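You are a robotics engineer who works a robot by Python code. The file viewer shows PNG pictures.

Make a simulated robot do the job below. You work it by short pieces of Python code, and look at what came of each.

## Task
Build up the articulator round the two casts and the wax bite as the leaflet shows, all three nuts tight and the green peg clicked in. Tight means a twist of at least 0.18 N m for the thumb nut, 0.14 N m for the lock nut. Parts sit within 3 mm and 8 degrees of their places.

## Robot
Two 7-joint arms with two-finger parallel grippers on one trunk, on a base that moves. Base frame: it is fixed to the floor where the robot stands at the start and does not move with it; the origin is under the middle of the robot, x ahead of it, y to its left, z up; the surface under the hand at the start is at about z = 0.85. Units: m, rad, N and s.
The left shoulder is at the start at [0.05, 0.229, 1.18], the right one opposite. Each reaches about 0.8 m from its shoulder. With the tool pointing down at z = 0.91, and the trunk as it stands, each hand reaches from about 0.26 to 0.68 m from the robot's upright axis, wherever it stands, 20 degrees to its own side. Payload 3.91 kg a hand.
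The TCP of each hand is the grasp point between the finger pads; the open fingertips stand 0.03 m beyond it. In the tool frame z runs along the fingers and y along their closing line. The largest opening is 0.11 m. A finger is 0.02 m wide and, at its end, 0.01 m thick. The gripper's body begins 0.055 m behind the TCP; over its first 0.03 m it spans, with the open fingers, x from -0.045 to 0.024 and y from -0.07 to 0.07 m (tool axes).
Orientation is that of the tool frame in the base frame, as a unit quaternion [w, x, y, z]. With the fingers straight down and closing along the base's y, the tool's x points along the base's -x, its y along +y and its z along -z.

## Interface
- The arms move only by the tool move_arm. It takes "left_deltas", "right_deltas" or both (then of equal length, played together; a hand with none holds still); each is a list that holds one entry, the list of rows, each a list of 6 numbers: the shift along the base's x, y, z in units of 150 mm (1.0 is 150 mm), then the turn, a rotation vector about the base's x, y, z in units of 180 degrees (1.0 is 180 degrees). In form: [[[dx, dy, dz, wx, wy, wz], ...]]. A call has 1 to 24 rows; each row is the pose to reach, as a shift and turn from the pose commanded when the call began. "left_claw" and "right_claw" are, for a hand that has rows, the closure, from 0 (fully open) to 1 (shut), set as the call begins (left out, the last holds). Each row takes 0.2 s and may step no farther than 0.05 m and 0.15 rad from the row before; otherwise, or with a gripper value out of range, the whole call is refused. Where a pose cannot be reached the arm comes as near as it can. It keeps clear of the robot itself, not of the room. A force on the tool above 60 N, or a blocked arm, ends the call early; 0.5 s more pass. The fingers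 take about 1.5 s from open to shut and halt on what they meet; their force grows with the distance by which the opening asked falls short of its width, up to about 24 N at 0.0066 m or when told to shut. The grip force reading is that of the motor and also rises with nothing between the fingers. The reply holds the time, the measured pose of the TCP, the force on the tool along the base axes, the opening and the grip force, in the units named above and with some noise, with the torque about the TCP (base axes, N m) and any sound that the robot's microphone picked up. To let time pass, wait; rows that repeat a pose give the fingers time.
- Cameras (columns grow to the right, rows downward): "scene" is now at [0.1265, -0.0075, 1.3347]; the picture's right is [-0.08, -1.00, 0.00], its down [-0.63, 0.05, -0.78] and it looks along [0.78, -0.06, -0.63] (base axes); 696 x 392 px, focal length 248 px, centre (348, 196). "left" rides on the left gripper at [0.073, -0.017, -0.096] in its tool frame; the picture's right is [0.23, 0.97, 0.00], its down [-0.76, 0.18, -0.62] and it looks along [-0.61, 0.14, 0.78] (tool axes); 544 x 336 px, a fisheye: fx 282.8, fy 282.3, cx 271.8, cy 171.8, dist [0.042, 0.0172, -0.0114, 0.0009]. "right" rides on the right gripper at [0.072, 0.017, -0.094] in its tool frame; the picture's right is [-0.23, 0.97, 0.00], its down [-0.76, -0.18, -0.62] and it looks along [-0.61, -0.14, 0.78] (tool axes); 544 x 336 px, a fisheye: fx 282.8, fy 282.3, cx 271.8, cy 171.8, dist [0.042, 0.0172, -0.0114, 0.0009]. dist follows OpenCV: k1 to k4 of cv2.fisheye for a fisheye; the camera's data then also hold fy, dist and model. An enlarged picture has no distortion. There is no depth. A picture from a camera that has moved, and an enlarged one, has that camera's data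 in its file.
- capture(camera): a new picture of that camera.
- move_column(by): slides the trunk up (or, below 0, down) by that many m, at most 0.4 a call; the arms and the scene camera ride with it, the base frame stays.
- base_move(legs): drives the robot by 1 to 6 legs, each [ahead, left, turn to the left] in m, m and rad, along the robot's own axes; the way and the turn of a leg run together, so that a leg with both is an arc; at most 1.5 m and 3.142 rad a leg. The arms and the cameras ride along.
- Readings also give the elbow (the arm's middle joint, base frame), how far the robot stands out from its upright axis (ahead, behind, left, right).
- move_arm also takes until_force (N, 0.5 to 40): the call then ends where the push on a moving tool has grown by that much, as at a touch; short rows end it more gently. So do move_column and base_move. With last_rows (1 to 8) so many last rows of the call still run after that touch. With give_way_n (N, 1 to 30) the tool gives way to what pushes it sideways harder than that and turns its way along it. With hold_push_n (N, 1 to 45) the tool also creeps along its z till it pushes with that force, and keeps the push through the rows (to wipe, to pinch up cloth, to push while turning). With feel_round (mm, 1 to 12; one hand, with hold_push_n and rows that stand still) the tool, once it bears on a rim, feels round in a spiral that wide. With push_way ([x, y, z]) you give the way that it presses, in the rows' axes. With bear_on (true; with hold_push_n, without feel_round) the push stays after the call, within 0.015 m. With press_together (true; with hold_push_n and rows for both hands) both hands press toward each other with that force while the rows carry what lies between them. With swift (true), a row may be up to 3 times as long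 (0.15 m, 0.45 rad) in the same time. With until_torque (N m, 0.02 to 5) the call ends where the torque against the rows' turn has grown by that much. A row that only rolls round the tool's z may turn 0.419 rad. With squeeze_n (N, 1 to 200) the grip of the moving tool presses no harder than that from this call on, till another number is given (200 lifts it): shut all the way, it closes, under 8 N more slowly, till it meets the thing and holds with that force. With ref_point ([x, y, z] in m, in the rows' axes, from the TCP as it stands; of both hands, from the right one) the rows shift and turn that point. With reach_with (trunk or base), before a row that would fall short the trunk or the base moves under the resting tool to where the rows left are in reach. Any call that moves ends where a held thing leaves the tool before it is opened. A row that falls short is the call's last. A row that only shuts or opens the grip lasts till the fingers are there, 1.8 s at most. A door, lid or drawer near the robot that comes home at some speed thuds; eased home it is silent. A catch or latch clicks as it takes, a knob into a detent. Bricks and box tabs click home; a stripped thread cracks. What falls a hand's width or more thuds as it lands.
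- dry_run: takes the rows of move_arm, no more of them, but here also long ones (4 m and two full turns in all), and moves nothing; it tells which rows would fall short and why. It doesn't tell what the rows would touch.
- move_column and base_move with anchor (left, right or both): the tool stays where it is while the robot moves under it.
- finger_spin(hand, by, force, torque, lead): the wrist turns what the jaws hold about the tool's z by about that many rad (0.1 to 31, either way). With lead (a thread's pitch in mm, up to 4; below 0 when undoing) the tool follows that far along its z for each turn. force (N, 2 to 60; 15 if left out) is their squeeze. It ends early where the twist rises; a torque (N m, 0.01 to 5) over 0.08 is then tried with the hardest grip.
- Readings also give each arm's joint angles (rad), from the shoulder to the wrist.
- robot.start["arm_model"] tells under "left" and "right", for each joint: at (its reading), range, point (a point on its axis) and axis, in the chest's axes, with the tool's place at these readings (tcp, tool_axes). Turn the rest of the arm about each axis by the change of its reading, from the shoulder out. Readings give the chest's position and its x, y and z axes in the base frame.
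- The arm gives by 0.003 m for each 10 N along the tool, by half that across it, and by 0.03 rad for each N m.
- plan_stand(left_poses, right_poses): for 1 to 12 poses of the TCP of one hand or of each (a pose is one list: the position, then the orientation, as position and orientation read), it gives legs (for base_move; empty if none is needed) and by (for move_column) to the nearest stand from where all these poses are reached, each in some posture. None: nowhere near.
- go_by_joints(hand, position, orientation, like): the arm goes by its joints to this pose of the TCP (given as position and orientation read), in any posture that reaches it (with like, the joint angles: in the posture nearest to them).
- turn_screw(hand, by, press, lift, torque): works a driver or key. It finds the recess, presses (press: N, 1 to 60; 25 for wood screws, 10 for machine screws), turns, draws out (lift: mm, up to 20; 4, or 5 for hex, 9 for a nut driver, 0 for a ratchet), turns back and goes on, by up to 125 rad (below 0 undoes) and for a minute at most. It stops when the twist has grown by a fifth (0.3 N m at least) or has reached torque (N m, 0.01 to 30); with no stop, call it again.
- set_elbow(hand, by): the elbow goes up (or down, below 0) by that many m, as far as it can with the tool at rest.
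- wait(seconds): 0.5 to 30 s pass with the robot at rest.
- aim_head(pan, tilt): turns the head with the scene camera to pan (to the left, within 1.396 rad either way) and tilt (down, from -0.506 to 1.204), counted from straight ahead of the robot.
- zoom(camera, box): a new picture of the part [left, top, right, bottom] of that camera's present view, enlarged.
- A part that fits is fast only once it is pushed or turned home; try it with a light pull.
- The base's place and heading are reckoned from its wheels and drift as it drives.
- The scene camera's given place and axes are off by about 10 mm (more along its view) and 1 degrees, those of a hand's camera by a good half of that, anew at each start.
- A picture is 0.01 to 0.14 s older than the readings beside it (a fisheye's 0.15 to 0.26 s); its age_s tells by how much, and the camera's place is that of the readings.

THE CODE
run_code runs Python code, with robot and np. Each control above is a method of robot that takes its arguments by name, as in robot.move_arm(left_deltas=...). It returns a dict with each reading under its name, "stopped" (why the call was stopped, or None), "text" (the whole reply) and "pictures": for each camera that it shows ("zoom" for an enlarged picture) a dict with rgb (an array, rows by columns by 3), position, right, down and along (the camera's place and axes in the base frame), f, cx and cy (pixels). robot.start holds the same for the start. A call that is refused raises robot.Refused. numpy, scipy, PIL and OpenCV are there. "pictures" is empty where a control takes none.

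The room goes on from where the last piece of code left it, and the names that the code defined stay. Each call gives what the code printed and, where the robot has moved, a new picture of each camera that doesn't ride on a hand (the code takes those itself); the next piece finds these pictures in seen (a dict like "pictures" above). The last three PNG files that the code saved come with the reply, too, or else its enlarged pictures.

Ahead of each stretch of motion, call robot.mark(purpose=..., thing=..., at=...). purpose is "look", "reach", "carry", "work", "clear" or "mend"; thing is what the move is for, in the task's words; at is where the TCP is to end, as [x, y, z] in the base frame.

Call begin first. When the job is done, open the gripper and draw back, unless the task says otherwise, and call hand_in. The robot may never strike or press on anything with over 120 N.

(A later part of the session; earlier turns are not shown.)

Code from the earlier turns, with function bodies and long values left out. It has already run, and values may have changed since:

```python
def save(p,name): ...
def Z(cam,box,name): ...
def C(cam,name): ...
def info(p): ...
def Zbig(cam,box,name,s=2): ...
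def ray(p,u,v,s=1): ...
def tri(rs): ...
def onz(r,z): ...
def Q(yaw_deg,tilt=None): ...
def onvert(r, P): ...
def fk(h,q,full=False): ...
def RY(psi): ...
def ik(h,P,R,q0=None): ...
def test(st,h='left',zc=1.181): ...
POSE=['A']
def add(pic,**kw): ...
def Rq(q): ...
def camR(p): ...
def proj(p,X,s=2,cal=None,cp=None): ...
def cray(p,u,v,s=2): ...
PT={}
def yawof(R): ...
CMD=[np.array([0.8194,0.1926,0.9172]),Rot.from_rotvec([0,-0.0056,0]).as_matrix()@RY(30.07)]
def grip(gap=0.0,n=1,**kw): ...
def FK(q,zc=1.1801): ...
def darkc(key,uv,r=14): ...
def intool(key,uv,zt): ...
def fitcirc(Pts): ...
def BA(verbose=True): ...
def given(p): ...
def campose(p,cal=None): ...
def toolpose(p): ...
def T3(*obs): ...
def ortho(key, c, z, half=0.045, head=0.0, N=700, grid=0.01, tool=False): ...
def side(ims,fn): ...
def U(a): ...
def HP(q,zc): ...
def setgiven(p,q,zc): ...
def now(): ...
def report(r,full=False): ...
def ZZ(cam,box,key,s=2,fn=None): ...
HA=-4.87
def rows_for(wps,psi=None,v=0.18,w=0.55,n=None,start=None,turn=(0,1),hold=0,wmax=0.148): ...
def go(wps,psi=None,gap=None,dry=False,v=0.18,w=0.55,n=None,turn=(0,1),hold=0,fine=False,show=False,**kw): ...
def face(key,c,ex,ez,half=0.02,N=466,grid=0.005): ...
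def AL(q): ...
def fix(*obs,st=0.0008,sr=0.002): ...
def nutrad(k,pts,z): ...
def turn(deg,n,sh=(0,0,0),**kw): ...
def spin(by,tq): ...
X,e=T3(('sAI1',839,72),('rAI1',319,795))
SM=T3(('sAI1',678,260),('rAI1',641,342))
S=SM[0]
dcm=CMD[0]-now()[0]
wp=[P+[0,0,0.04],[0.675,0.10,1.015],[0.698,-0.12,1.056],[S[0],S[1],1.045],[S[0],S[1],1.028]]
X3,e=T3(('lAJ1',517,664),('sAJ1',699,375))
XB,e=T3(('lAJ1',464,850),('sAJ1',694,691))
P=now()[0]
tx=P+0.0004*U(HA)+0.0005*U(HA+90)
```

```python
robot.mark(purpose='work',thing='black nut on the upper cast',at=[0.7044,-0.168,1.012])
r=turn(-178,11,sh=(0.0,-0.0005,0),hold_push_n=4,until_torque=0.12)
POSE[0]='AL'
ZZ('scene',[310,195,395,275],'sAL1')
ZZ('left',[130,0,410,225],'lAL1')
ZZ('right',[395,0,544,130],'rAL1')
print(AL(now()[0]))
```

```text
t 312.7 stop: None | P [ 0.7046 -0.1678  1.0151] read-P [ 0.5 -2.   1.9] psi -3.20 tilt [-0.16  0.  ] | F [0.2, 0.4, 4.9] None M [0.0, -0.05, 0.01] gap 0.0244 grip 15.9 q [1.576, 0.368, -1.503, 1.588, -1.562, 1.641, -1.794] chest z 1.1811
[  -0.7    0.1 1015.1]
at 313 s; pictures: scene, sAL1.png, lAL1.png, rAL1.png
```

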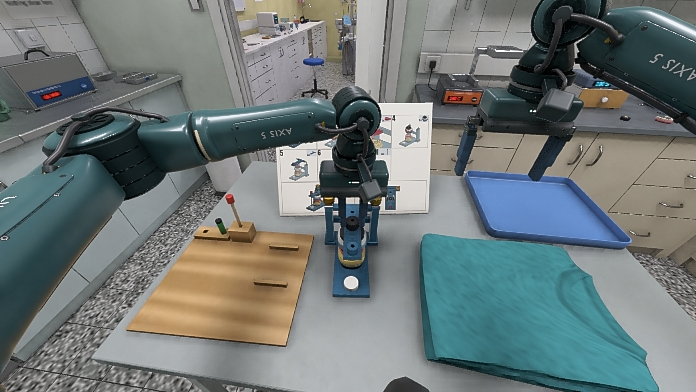

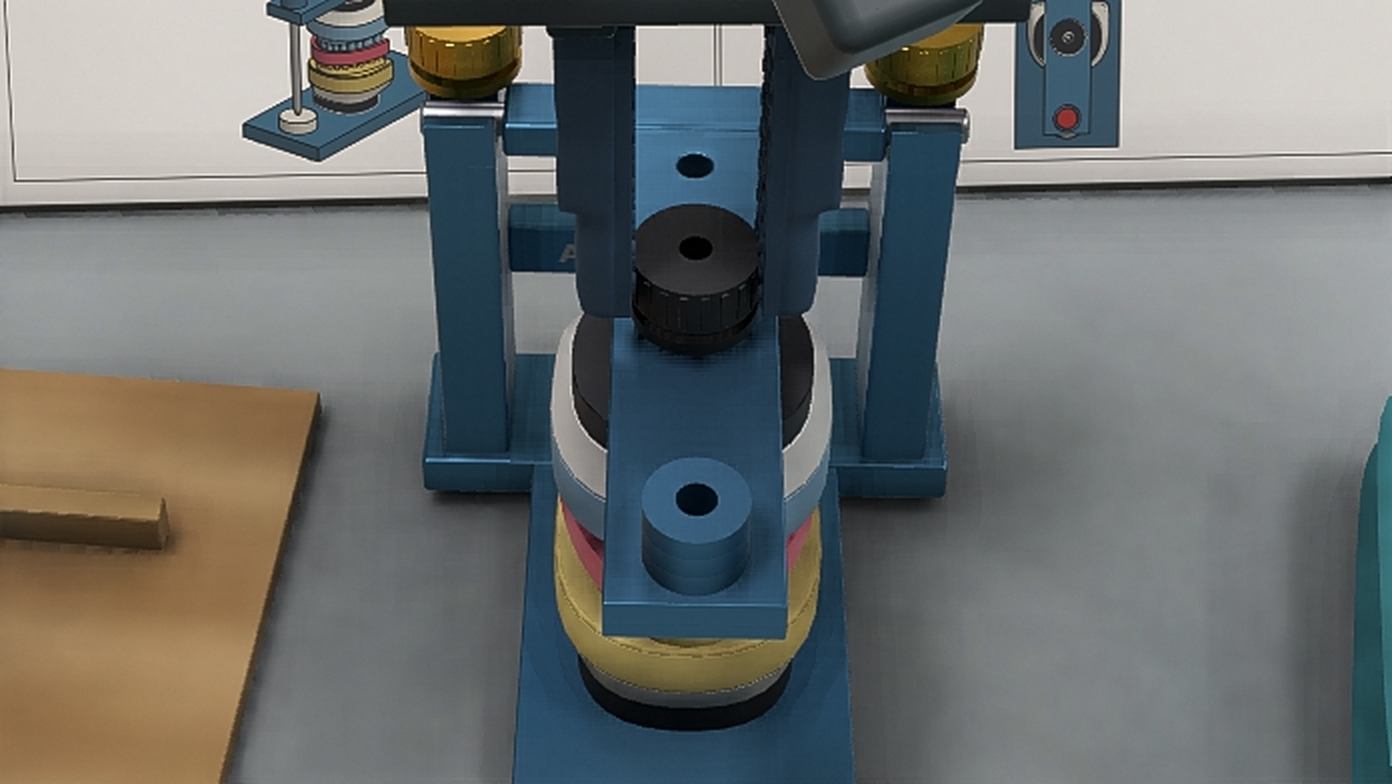

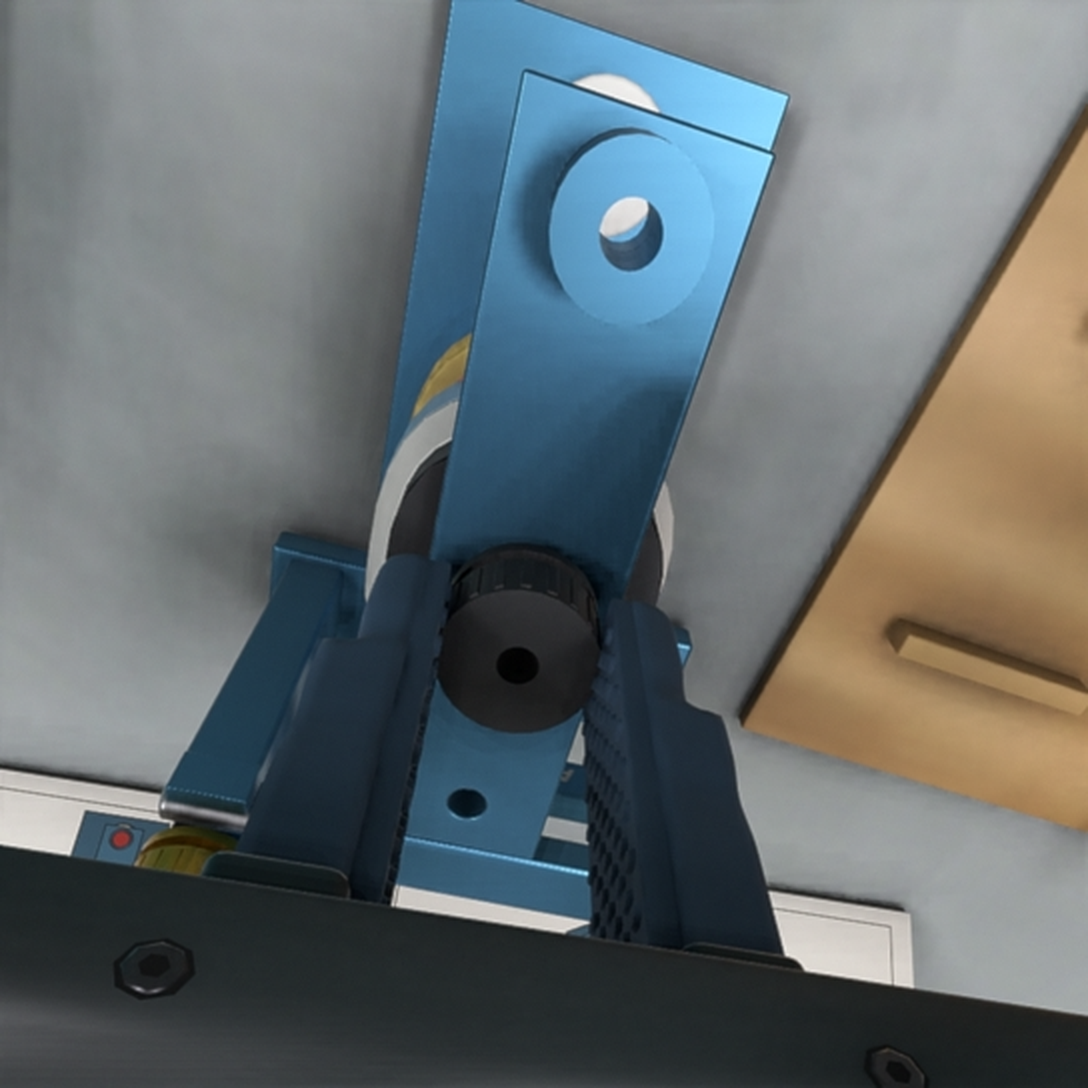

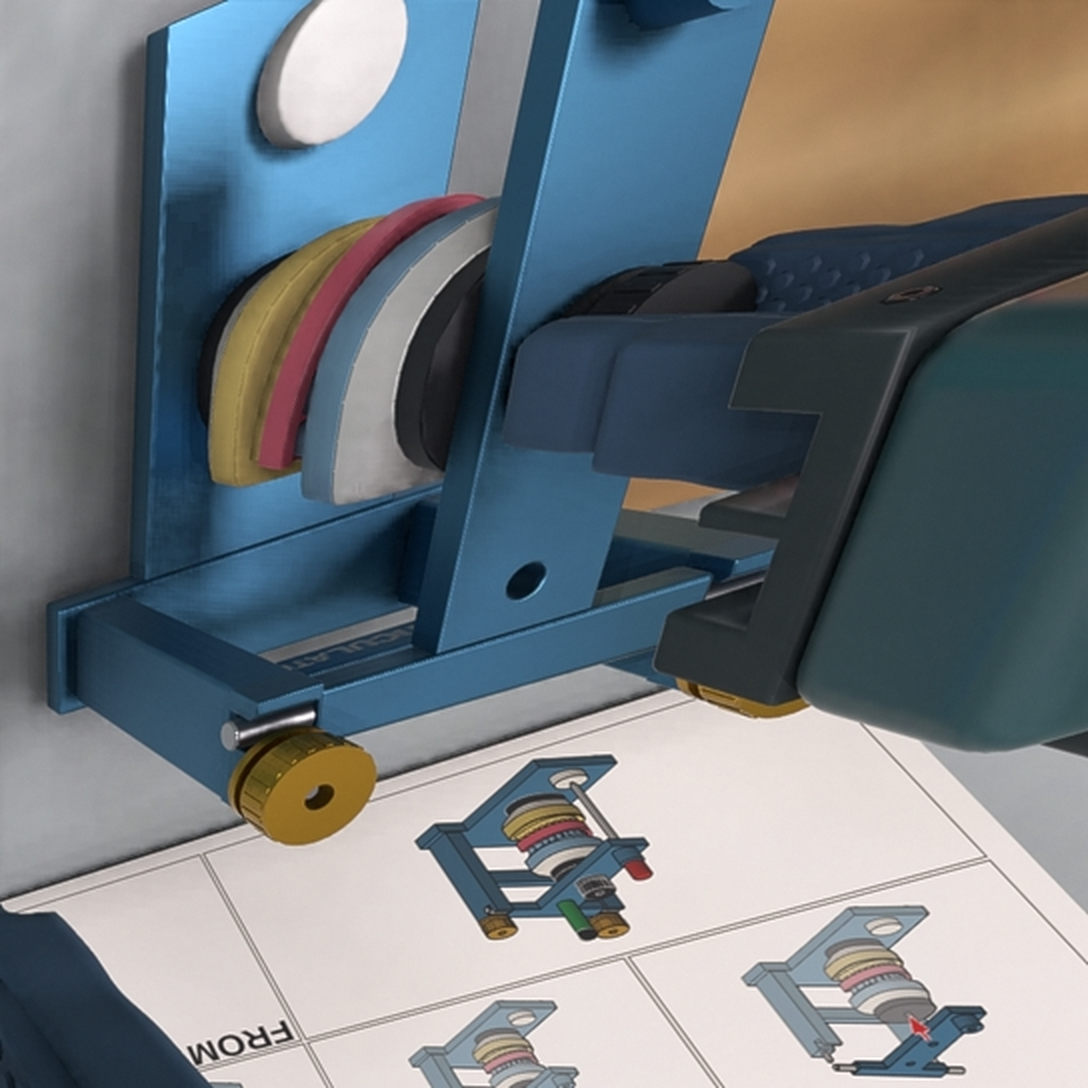

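```python
r=spin(28,0.26)
POSE[0]='AM'
ZZ('scene',[310,195,395,275],'sAM1')
ZZ('left',[130,0,410,225],'lAM1')
ZZ('right',[395,0,544,130],'rAM1')
```

```text
t 377.9 stop: None | P [ 0.7047 -0.168   1.0139] read-P [ 0.3 -0.3  0.9] psi -53.04 tilt [0.04 0.79] | F [-0.1, -0.2, 1.5] [0.1, 0.19, -0.25] M [-0.01, 0.0, 0.0] gap 0.0385 grip 0.2 q [1.532, 0.356, -1.449, 1.583, -1.609, 1.693, -2.662] chest z 1.181
   >> ['fingers rolled: 19.722', 'strokes: 7']
at 378 s; pictures: scene, sAM1.png, lAM1.png, rAM1.png
```

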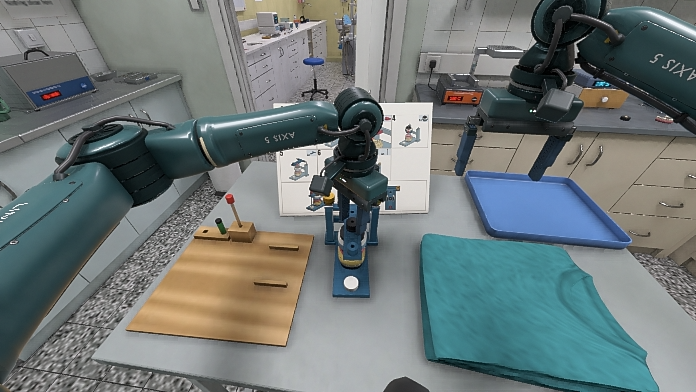

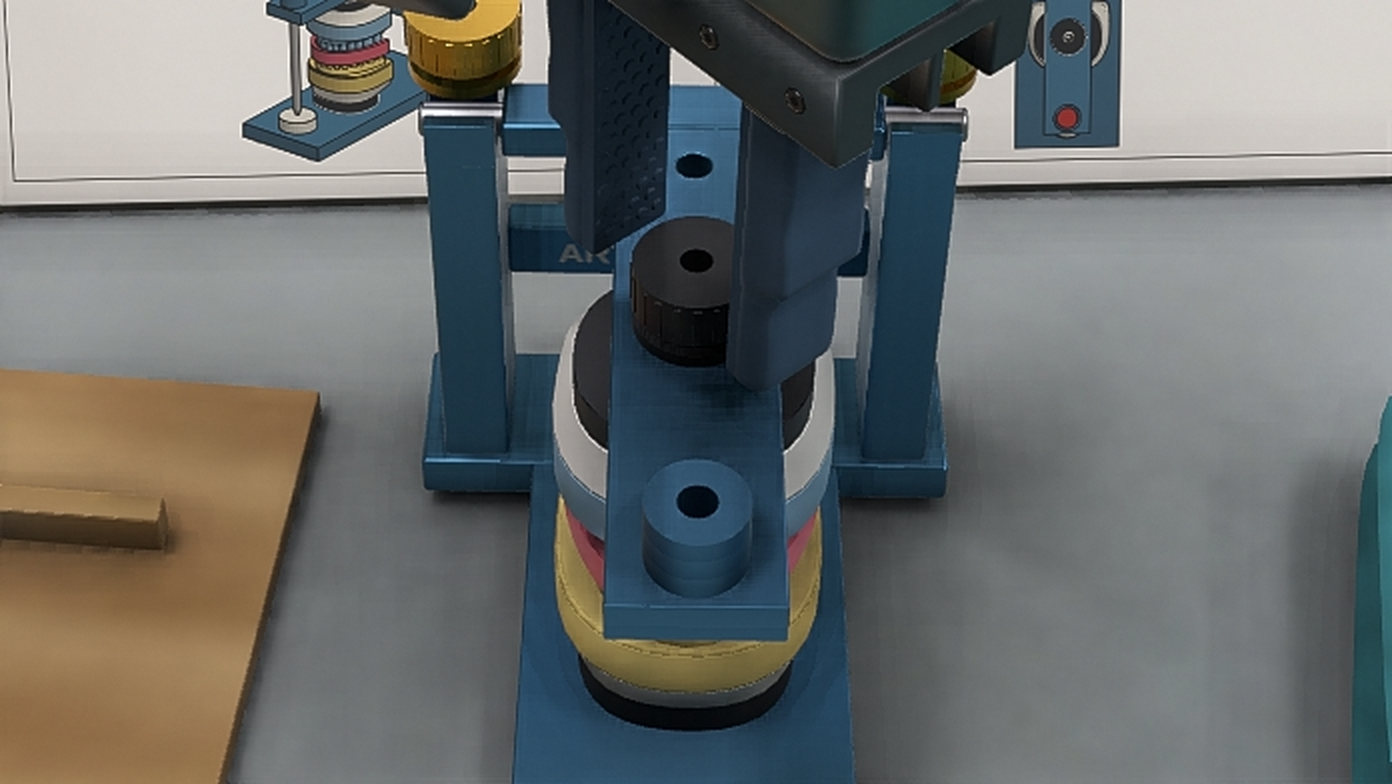

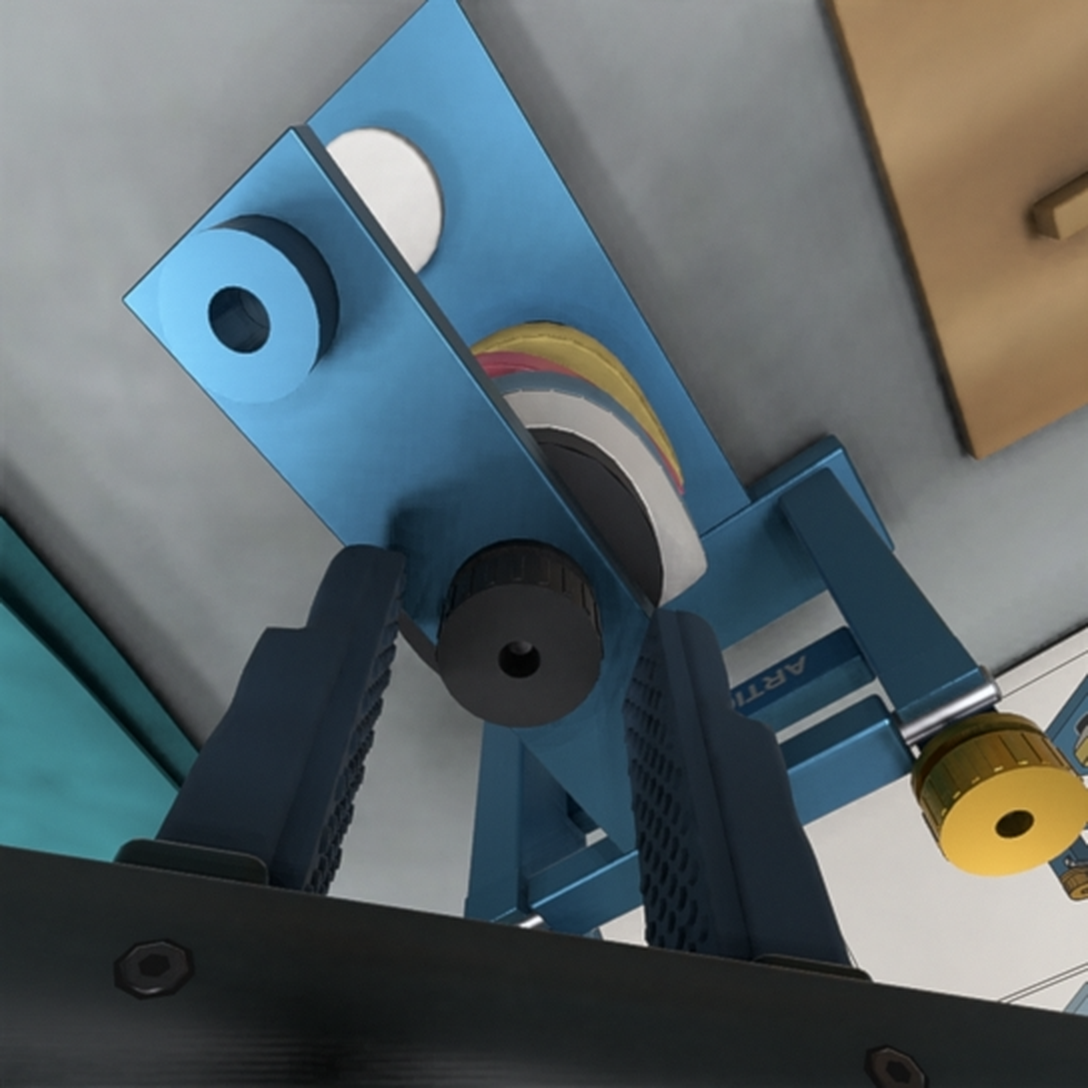

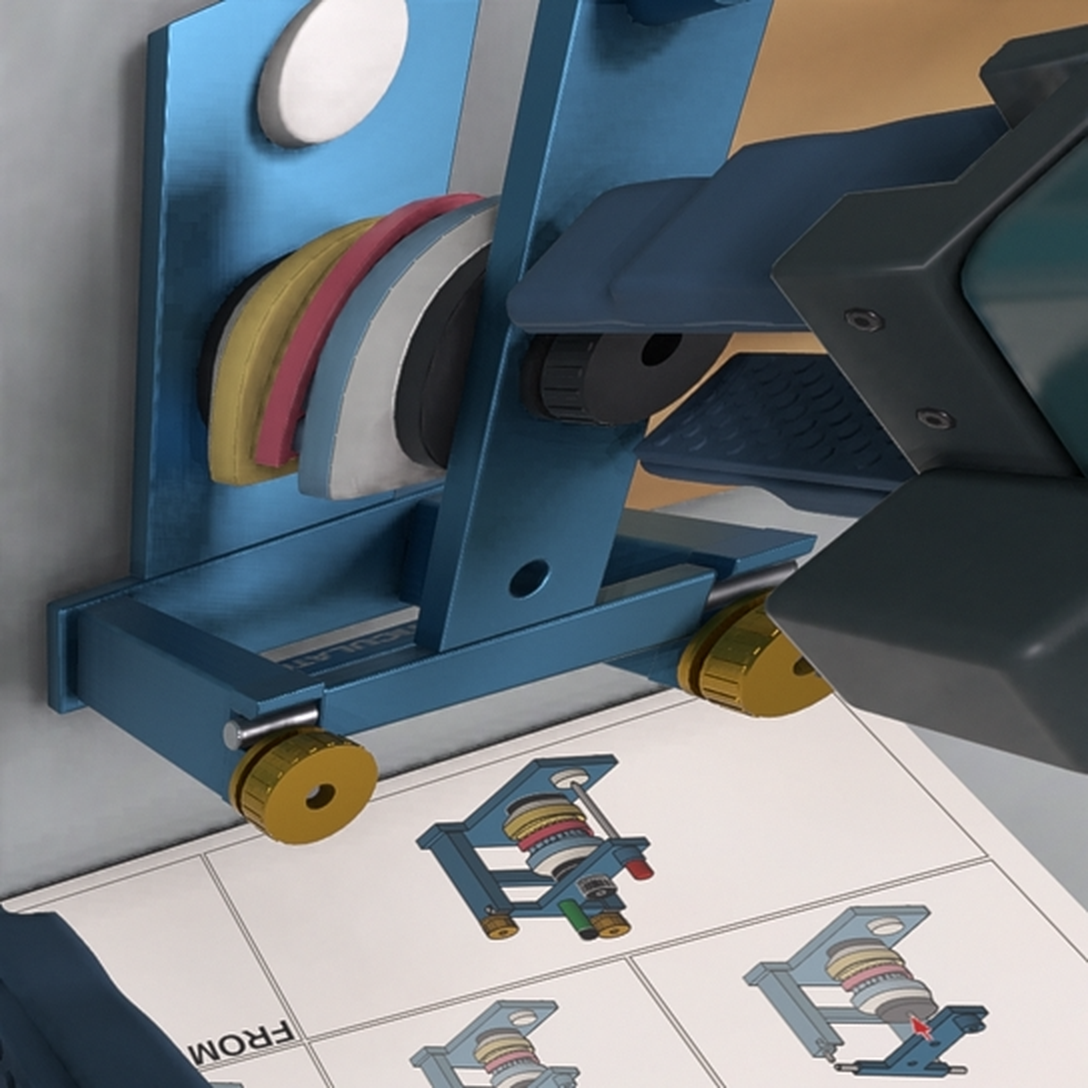

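```python
r=spin(8,0.26)
POSE[0]='AN'
ZZ('scene',[310,195,395,275],'sAN1')
ZZ('left',[130,0,410,225],'lAN1')
ZZ('right',[395,0,544,130],'rAN1')
```

```text
t 399.9 stop: the twist at the wrist rose to the torque asked for | P [ 0.7046 -0.1682  1.0133] read-P [0.8 0.  1.2] psi 7.78 tilt [-0.1   0.77] | F [0.2, 0.1, -0.1] [-0.07, 0.09, 0.0] M [0.0, 0.02, -0.02] gap 0.037 grip 0.1 q [1.52, 0.354, -1.435, 1.581, -1.618, 1.703, -1.602] chest z 1.181
   >> ['fingers rolled: 2.443', 'strokes: 3', 'stopped: the twist at the wrist rose to the torque asked for']
at 400 s; pictures: scene, sAN1.png, lAN1.png, rAN1.png
```

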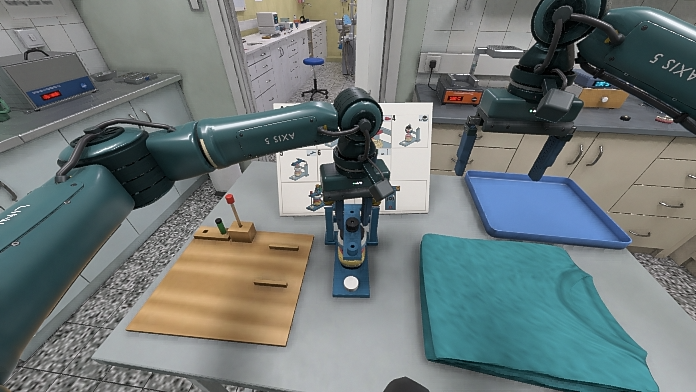

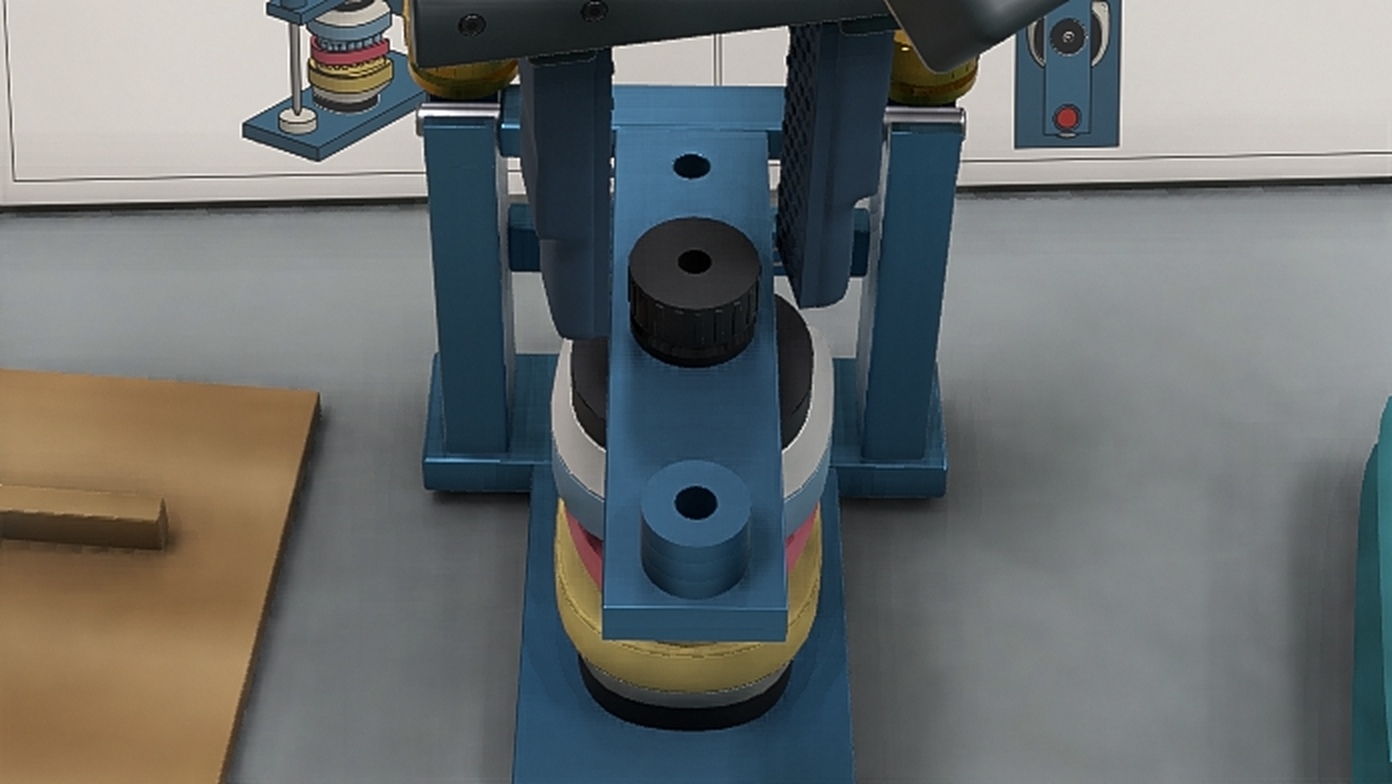

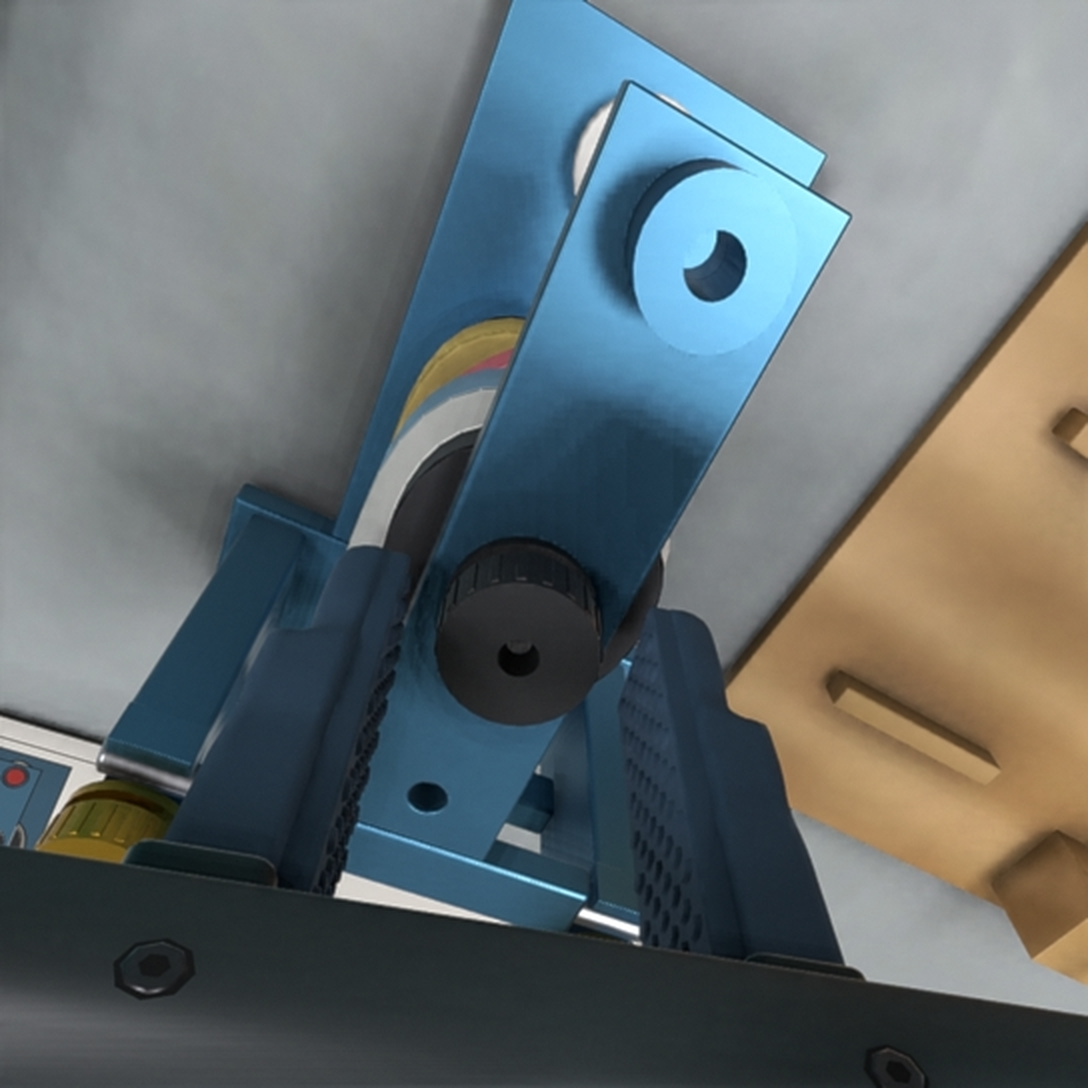

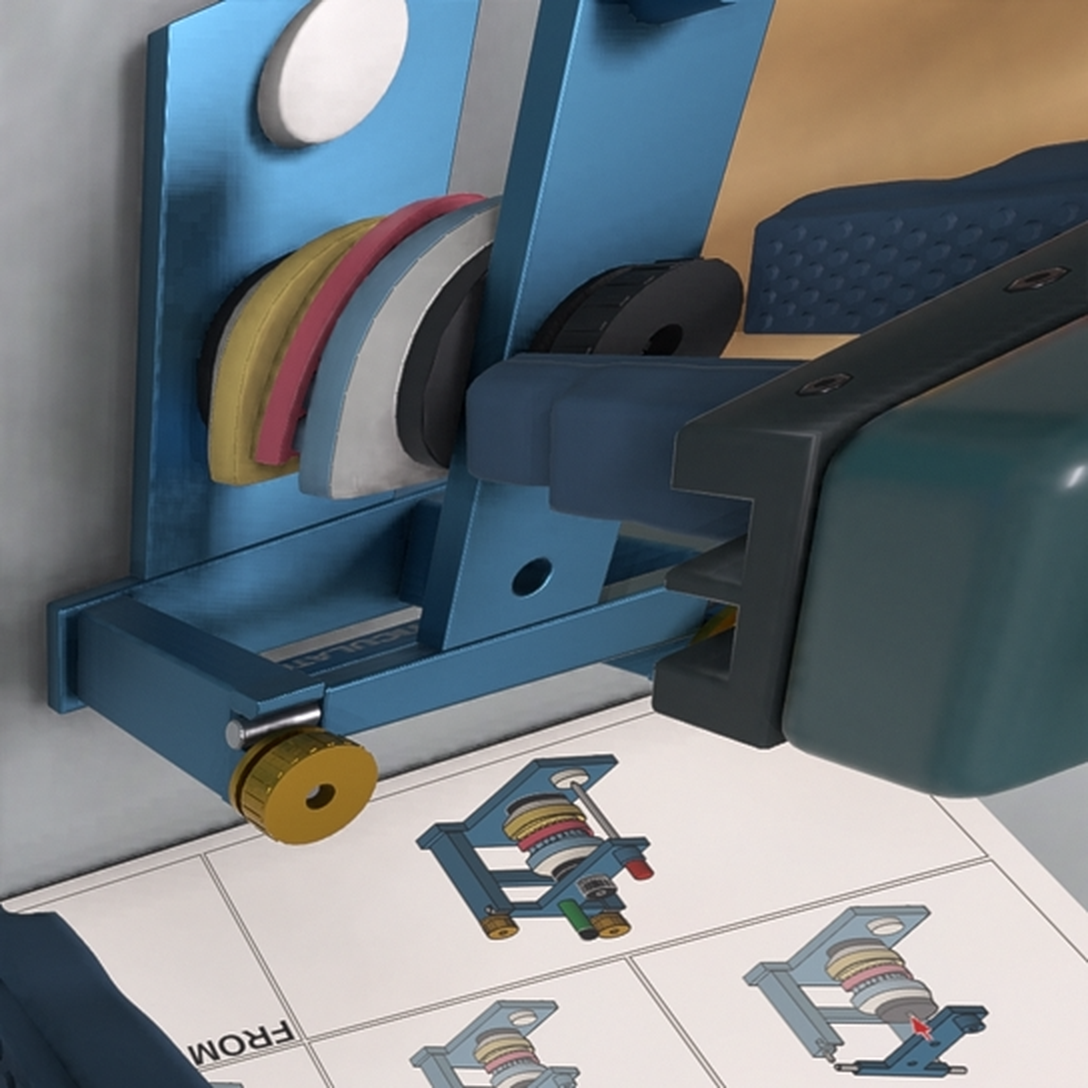

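```python
ZZ('scene',[205,185,275,248],'sAN2')
top=T3(('sA3',494,70),('lA4',382,887),('sC1',942,70),('a',733,71)); print(top)
ent=T3(('sA3',605,361),('lA4',237,471),('sC1',1093,468),('a',781,408)); print(ent)
print(PT['green'],PT['red'])
side([ortho(k,ent[0],0.8956,head=-10,N=466,half=0.015,grid=0.005) for k in('lA4','sC1')]+[ortho('lA4',top[0],top[0][2],head=-10,N=466,half=0.015,grid=0.005)],'o1.png')
side([ortho(k,PT['green'],0.8667,head=-10,N=466,half=0.02,grid=0.005) for k in('lC1','lB1','sC1')],'o2.png')
```

```text
(array([0.803 , 0.0962, 0.9888]), [0.2, 0.2, 0.1, 0.0])
(array([0.8004, 0.095 , 0.896 ]), [0.1, 0.0, 0.0, 0.1])
[0.809  0.1451 0.9122] [0.8029 0.0961 0.9888]
at 400 s; pictures: sAN2.png, o1.png, o2.png
```

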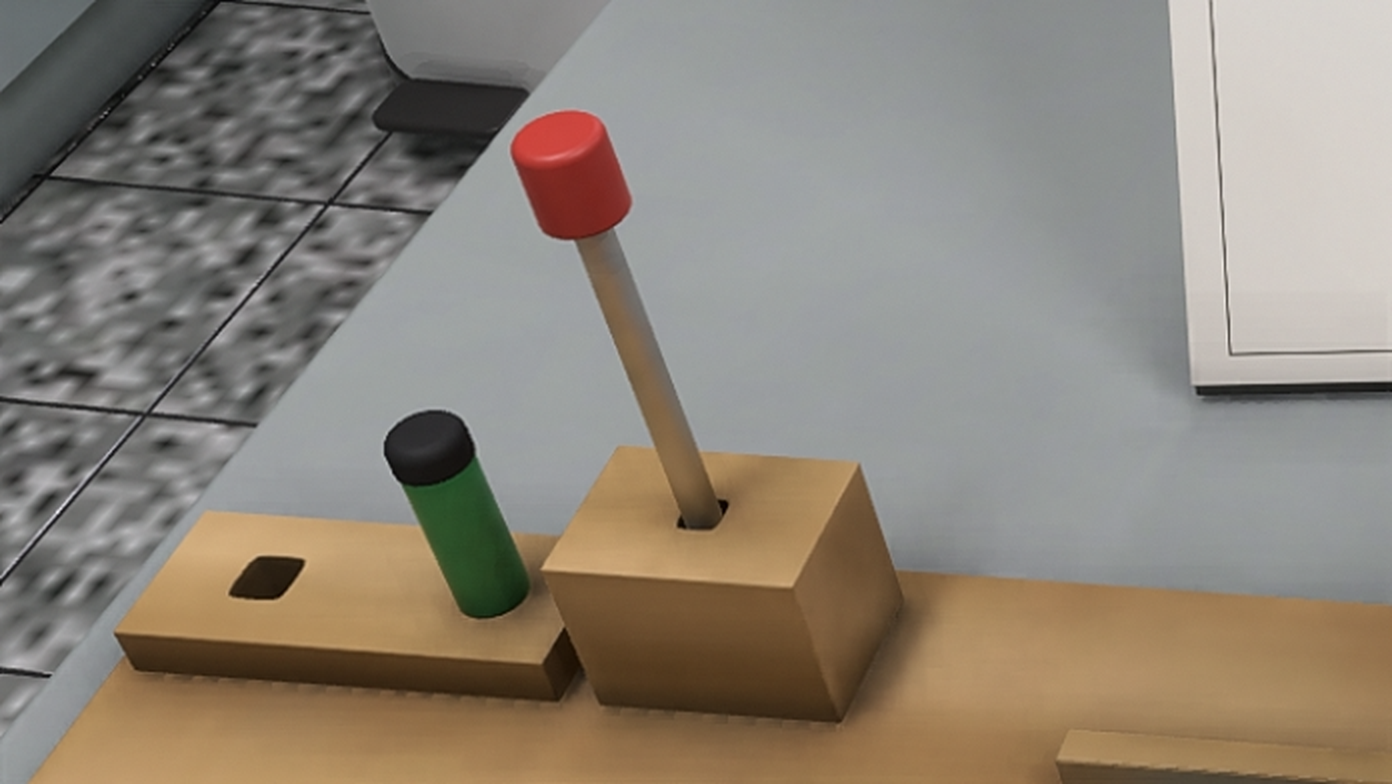

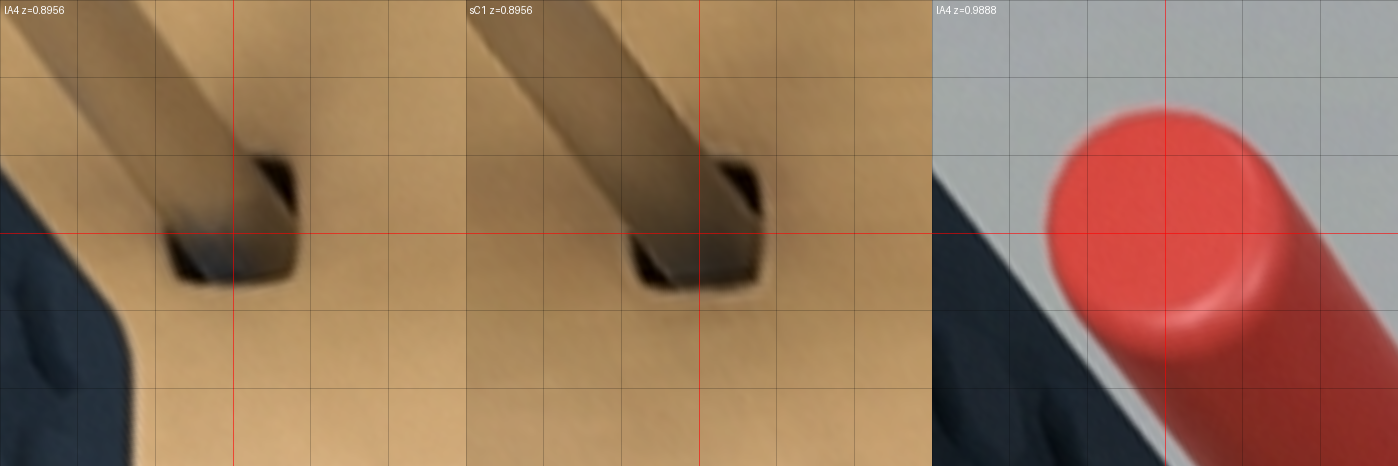

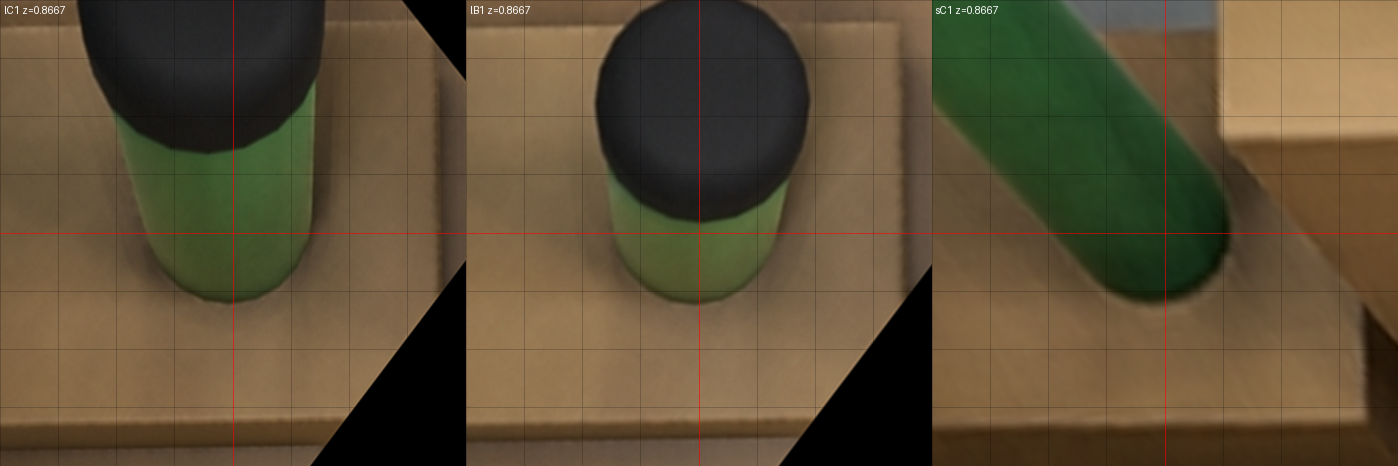

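```python
PN=np.array([0.8022,0.0957,1.0055])
robot.mark(purpose='clear',thing='black nut',at=[0.705,-0.168,1.04])
robot.mark(purpose='reach',thing='red pin',at=PN.tolist())
P=CMD[0]
wp=[P+[0,0,0.028],[0.725,-0.11,1.058],[0.79,0.065,1.058],[PN[0],PN[1],1.04],PN]
go(wp,118,dry=True,turn=(0.15,0.85),w=0.75)
r=go(wp,118,turn=(0.15,0.85),w=0.75)
POSE[0]='AO'
ZZ('left',[170,10,370,200],'lAO1')
ZZ('scene',[310,185,400,300],'sAO1')
ZZ('right',[395,0,544,130],'rAO1')
```

```text
22 every row is in reach
t 404.6 stop: None | P [0.8025 0.0963 1.0058] read-P [ 1.6 -0.6  0.7] psi 117.92 tilt [-0.15 -0.1 ] | F [-0.2, -0.5, -0.2] None M [-0.01, -0.01, 0.0] gap 0.037 grip 0.1 q [1.464, 0.925, -1.367, 1.487, -1.642, 1.684, -0.349] chest z 1.181
at 405 s; pictures: scene, lAO1.png, sAO1.png, rAO1.png
```

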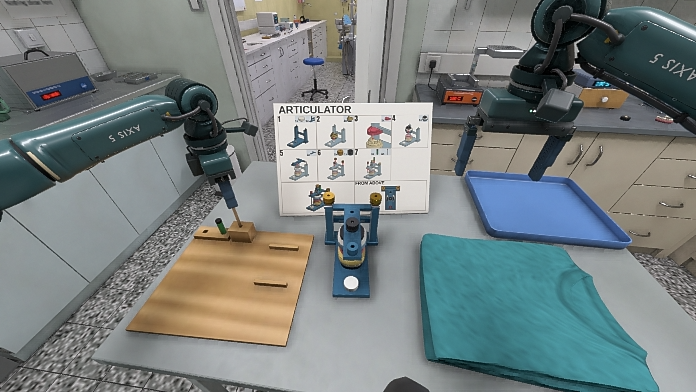

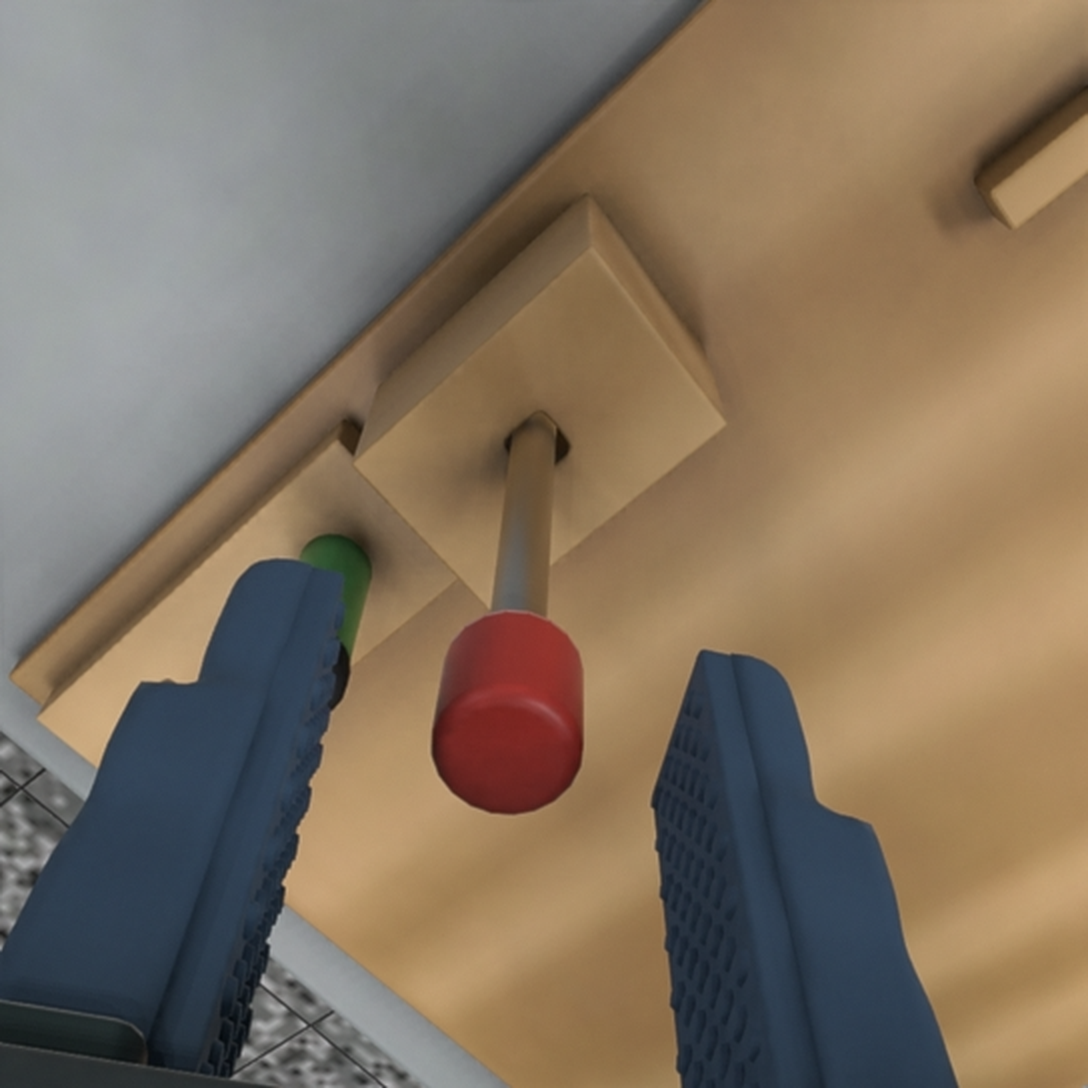

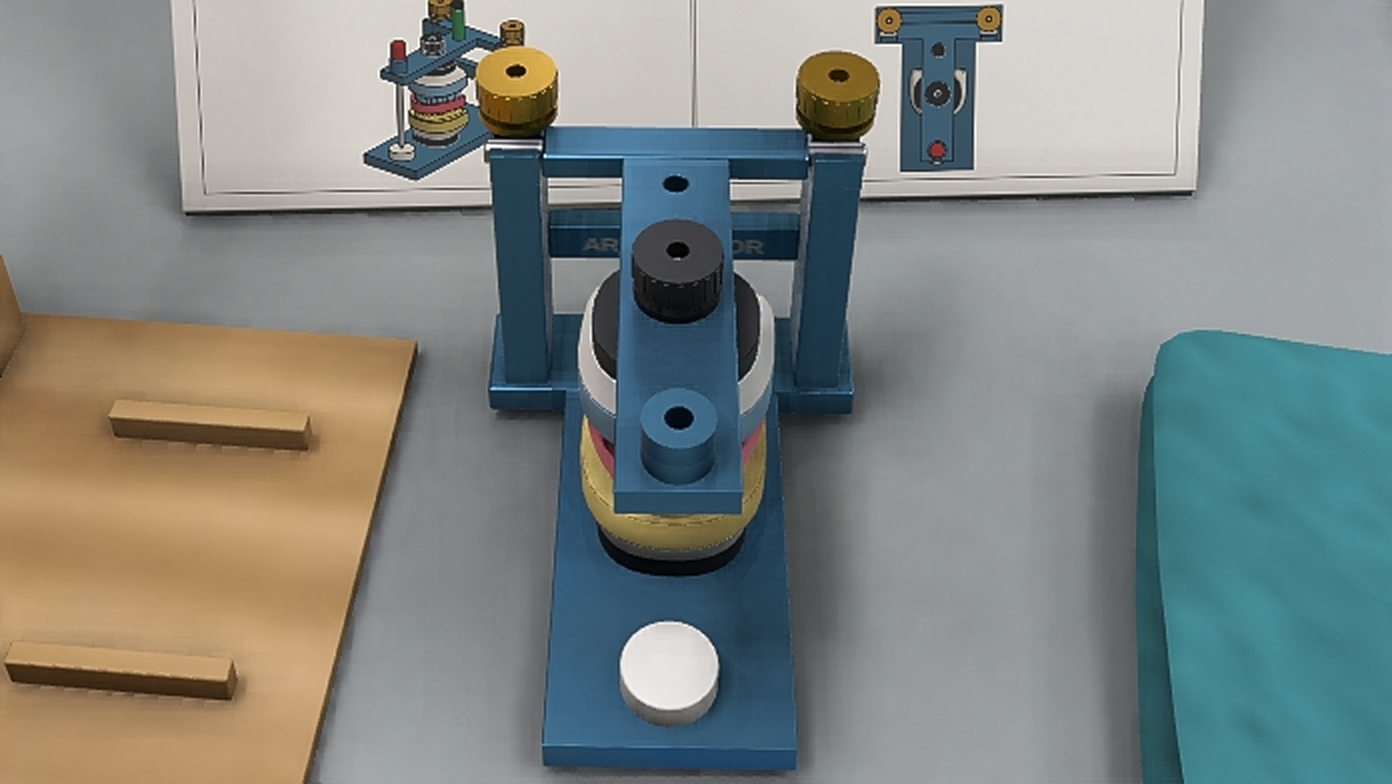

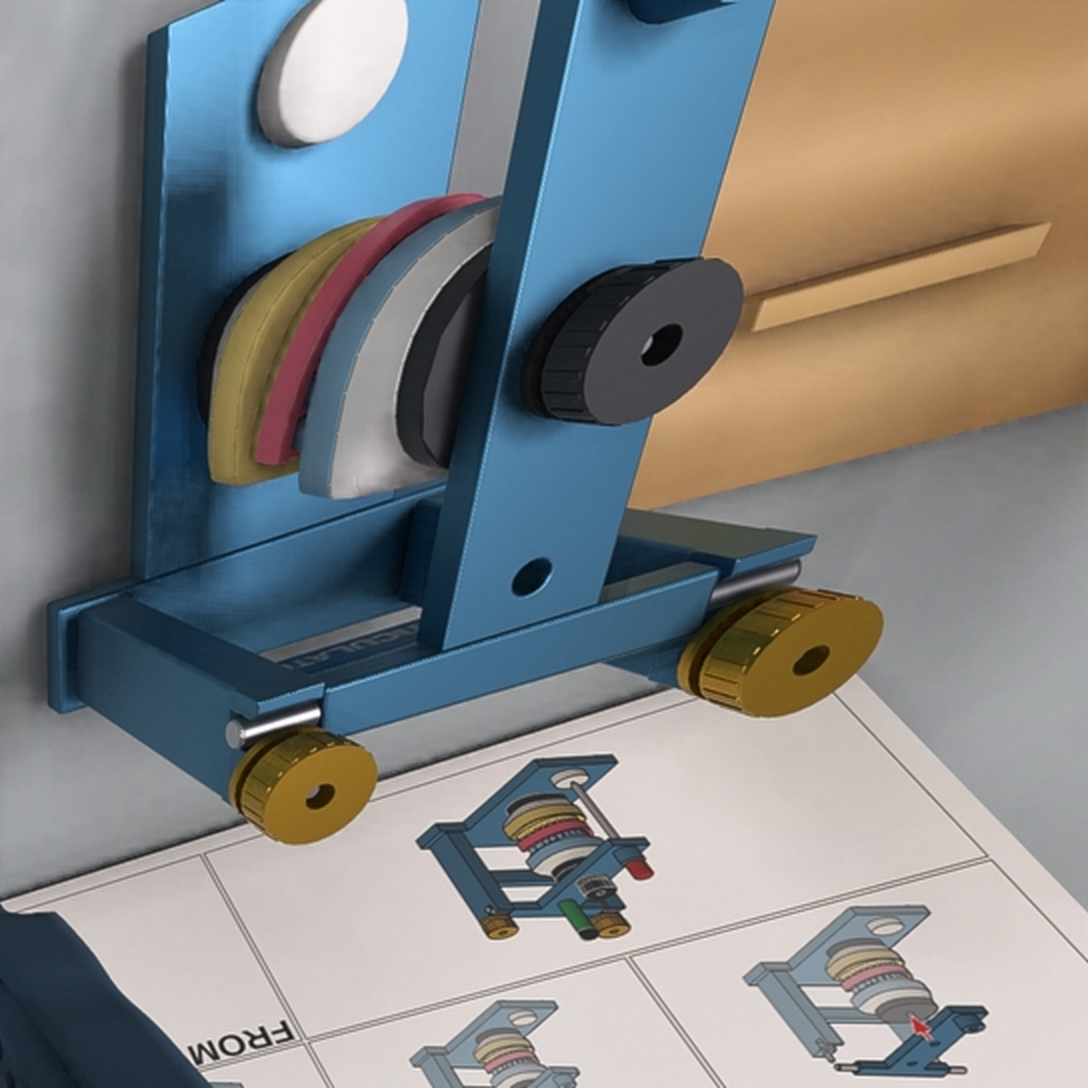

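```python
print(intool('lAO1',(507,760),0.017))
fix(('sAO1','bFL',(542,745)),('sAO1','bFR',(796,750)),('sAO1','nutL',(516,71)),('sAO1','nutR',(838,75)),st=0.0003,sr=0.0006)
fix(('rAO1','bFR',(168,23)),('rAO1','pRo',(260,702)),('rAO1','pRi',(323,683)),('rAO1','pLo',(816,536)),('rAO1','nutL',(812,659)),('rAO1','nutR',(319,795)))
X,e=T3(('sAO1',678,250),('rAO1',661,345)); print('black nut top',AL(X),e); PT['nutB']=X
X,e=T3(('sAO1',676,183),('rAO1',531,577)); print('peg hole',AL(X),e); PT['hR']=X
XB=onz(cray('sAO1',678,417),0.9879); print('boss',AL(XB)); PT['boss']=XB
r=grip(0.0,squeeze_n=20)
robot.mark(purpose='carry',thing='red pin',at=[XB[0],XB[1],1.024])
P=CMD[0]
wp=[P+[0,0,0.055],[0.765,0.04,1.125],[0.67,-0.125,1.166],[XB[0],XB[1],1.16],[XB[0],XB[1],1.146]]
go(wp,118,dry=True,show=True,v=0.13)
```

```text
[-0.0006  0.0005  0.017 ]
AO_scene [-0.  -0.1 -0.1 -0.1  0.1 -0. ] before [ 0.5  0.3  0.6 -0.5  0.2  0.6  1.   1.4] after [ 0.  -0.1  0.2 -0.8 -0.3  0.3  0.6  1. ]
AO_right [ 0.4 -0.2 -0.5 -0.  -1.1  1.2] before [-0.6  5.1 -4.6  1.5 -3.5  3.3 -5.8  3.5 -7.1  3.6 -3.1  2.6] after [ 1.5  0.5 -1.4 -0.9 -0.   0.7  0.3 -0.7 -0.8 -0.   0.5  0.5]
black nut top [ -0.6  -0.3 990. ] [0.0, 0.0]
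peg hole [ 46.1  -0.  973. ] [0.0, 0.0]
boss [-59.8  -0.3 987.9]
t 406.0 stop: None | P [0.8025 0.0963 1.0058] read-P [ 1.5 -0.5  0.7] psi 117.92 tilt [-0.15 -0.1 ] | F [0.3, -0.2, 0.0] [-0.11, -0.07, 0.04] M [0.0, 0.04, -0.01] gap 0.0147 grip 16.9 q [1.464, 0.925, -1.367, 1.487, -1.642, 1.684, -0.349] chest z 1.181
17 every row is in reach
[0.802 0.096 1.01 ] 118
[0.802 0.096 1.021] 118
[0.802 0.096 1.04 ] 118
[0.802 0.096 1.064] 118
[0.795 0.085 1.087] 118
[0.781 0.065 1.108] 118
[0.766 0.041 1.124] 118
[0.751 0.017 1.135] 118
[ 0.734 -0.013  1.146] 118
[ 0.715 -0.046  1.155] 118
[ 0.697 -0.079  1.161] 118
[ 0.68  -0.108  1.165] 118
[ 0.664 -0.134  1.166] 118
[ 0.649 -0.158  1.163] 118
[ 0.646 -0.163  1.158] 118
[ 0.646 -0.163  1.149] 118
[ 0.646 -0.163  1.146] 118
at 406 s; pictures: scene
```

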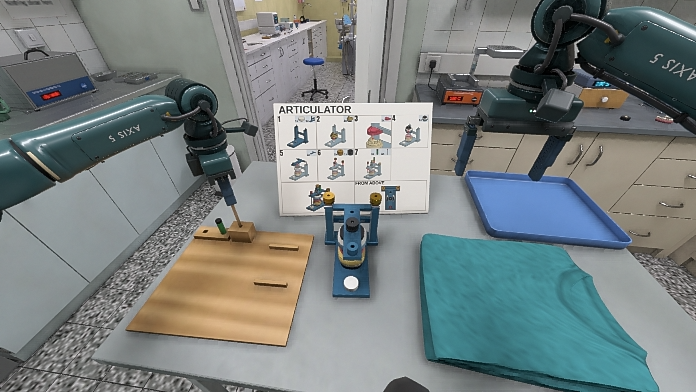

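```python
r=go(wp,118,v=0.13)
POSE[0]='AP'
ZZ('left',[190,20,350,190],'lAP1')
ZZ('scene',[315,205,390,275],'sAP1')
ZZ('scene',[290,120,420,275],'sAP2')
```

```text
t 409.8 stop: None | P [ 0.6462 -0.1637  1.1457] read-P [-1.1 -0.1 -0.7] psi 118.07 tilt [ 0.05 -0.03] | F [-0.3, -0.4, -0.7] None M [0.02, -0.03, 0.02] gap 0.0147 grip 16.3 q [1.944, 0.382, -1.531, 1.696, -1.203, 1.7, 0.447] chest z 1.1813
at 410 s; pictures: scene, lAP1.png, sAP1.png, sAP2.png
```

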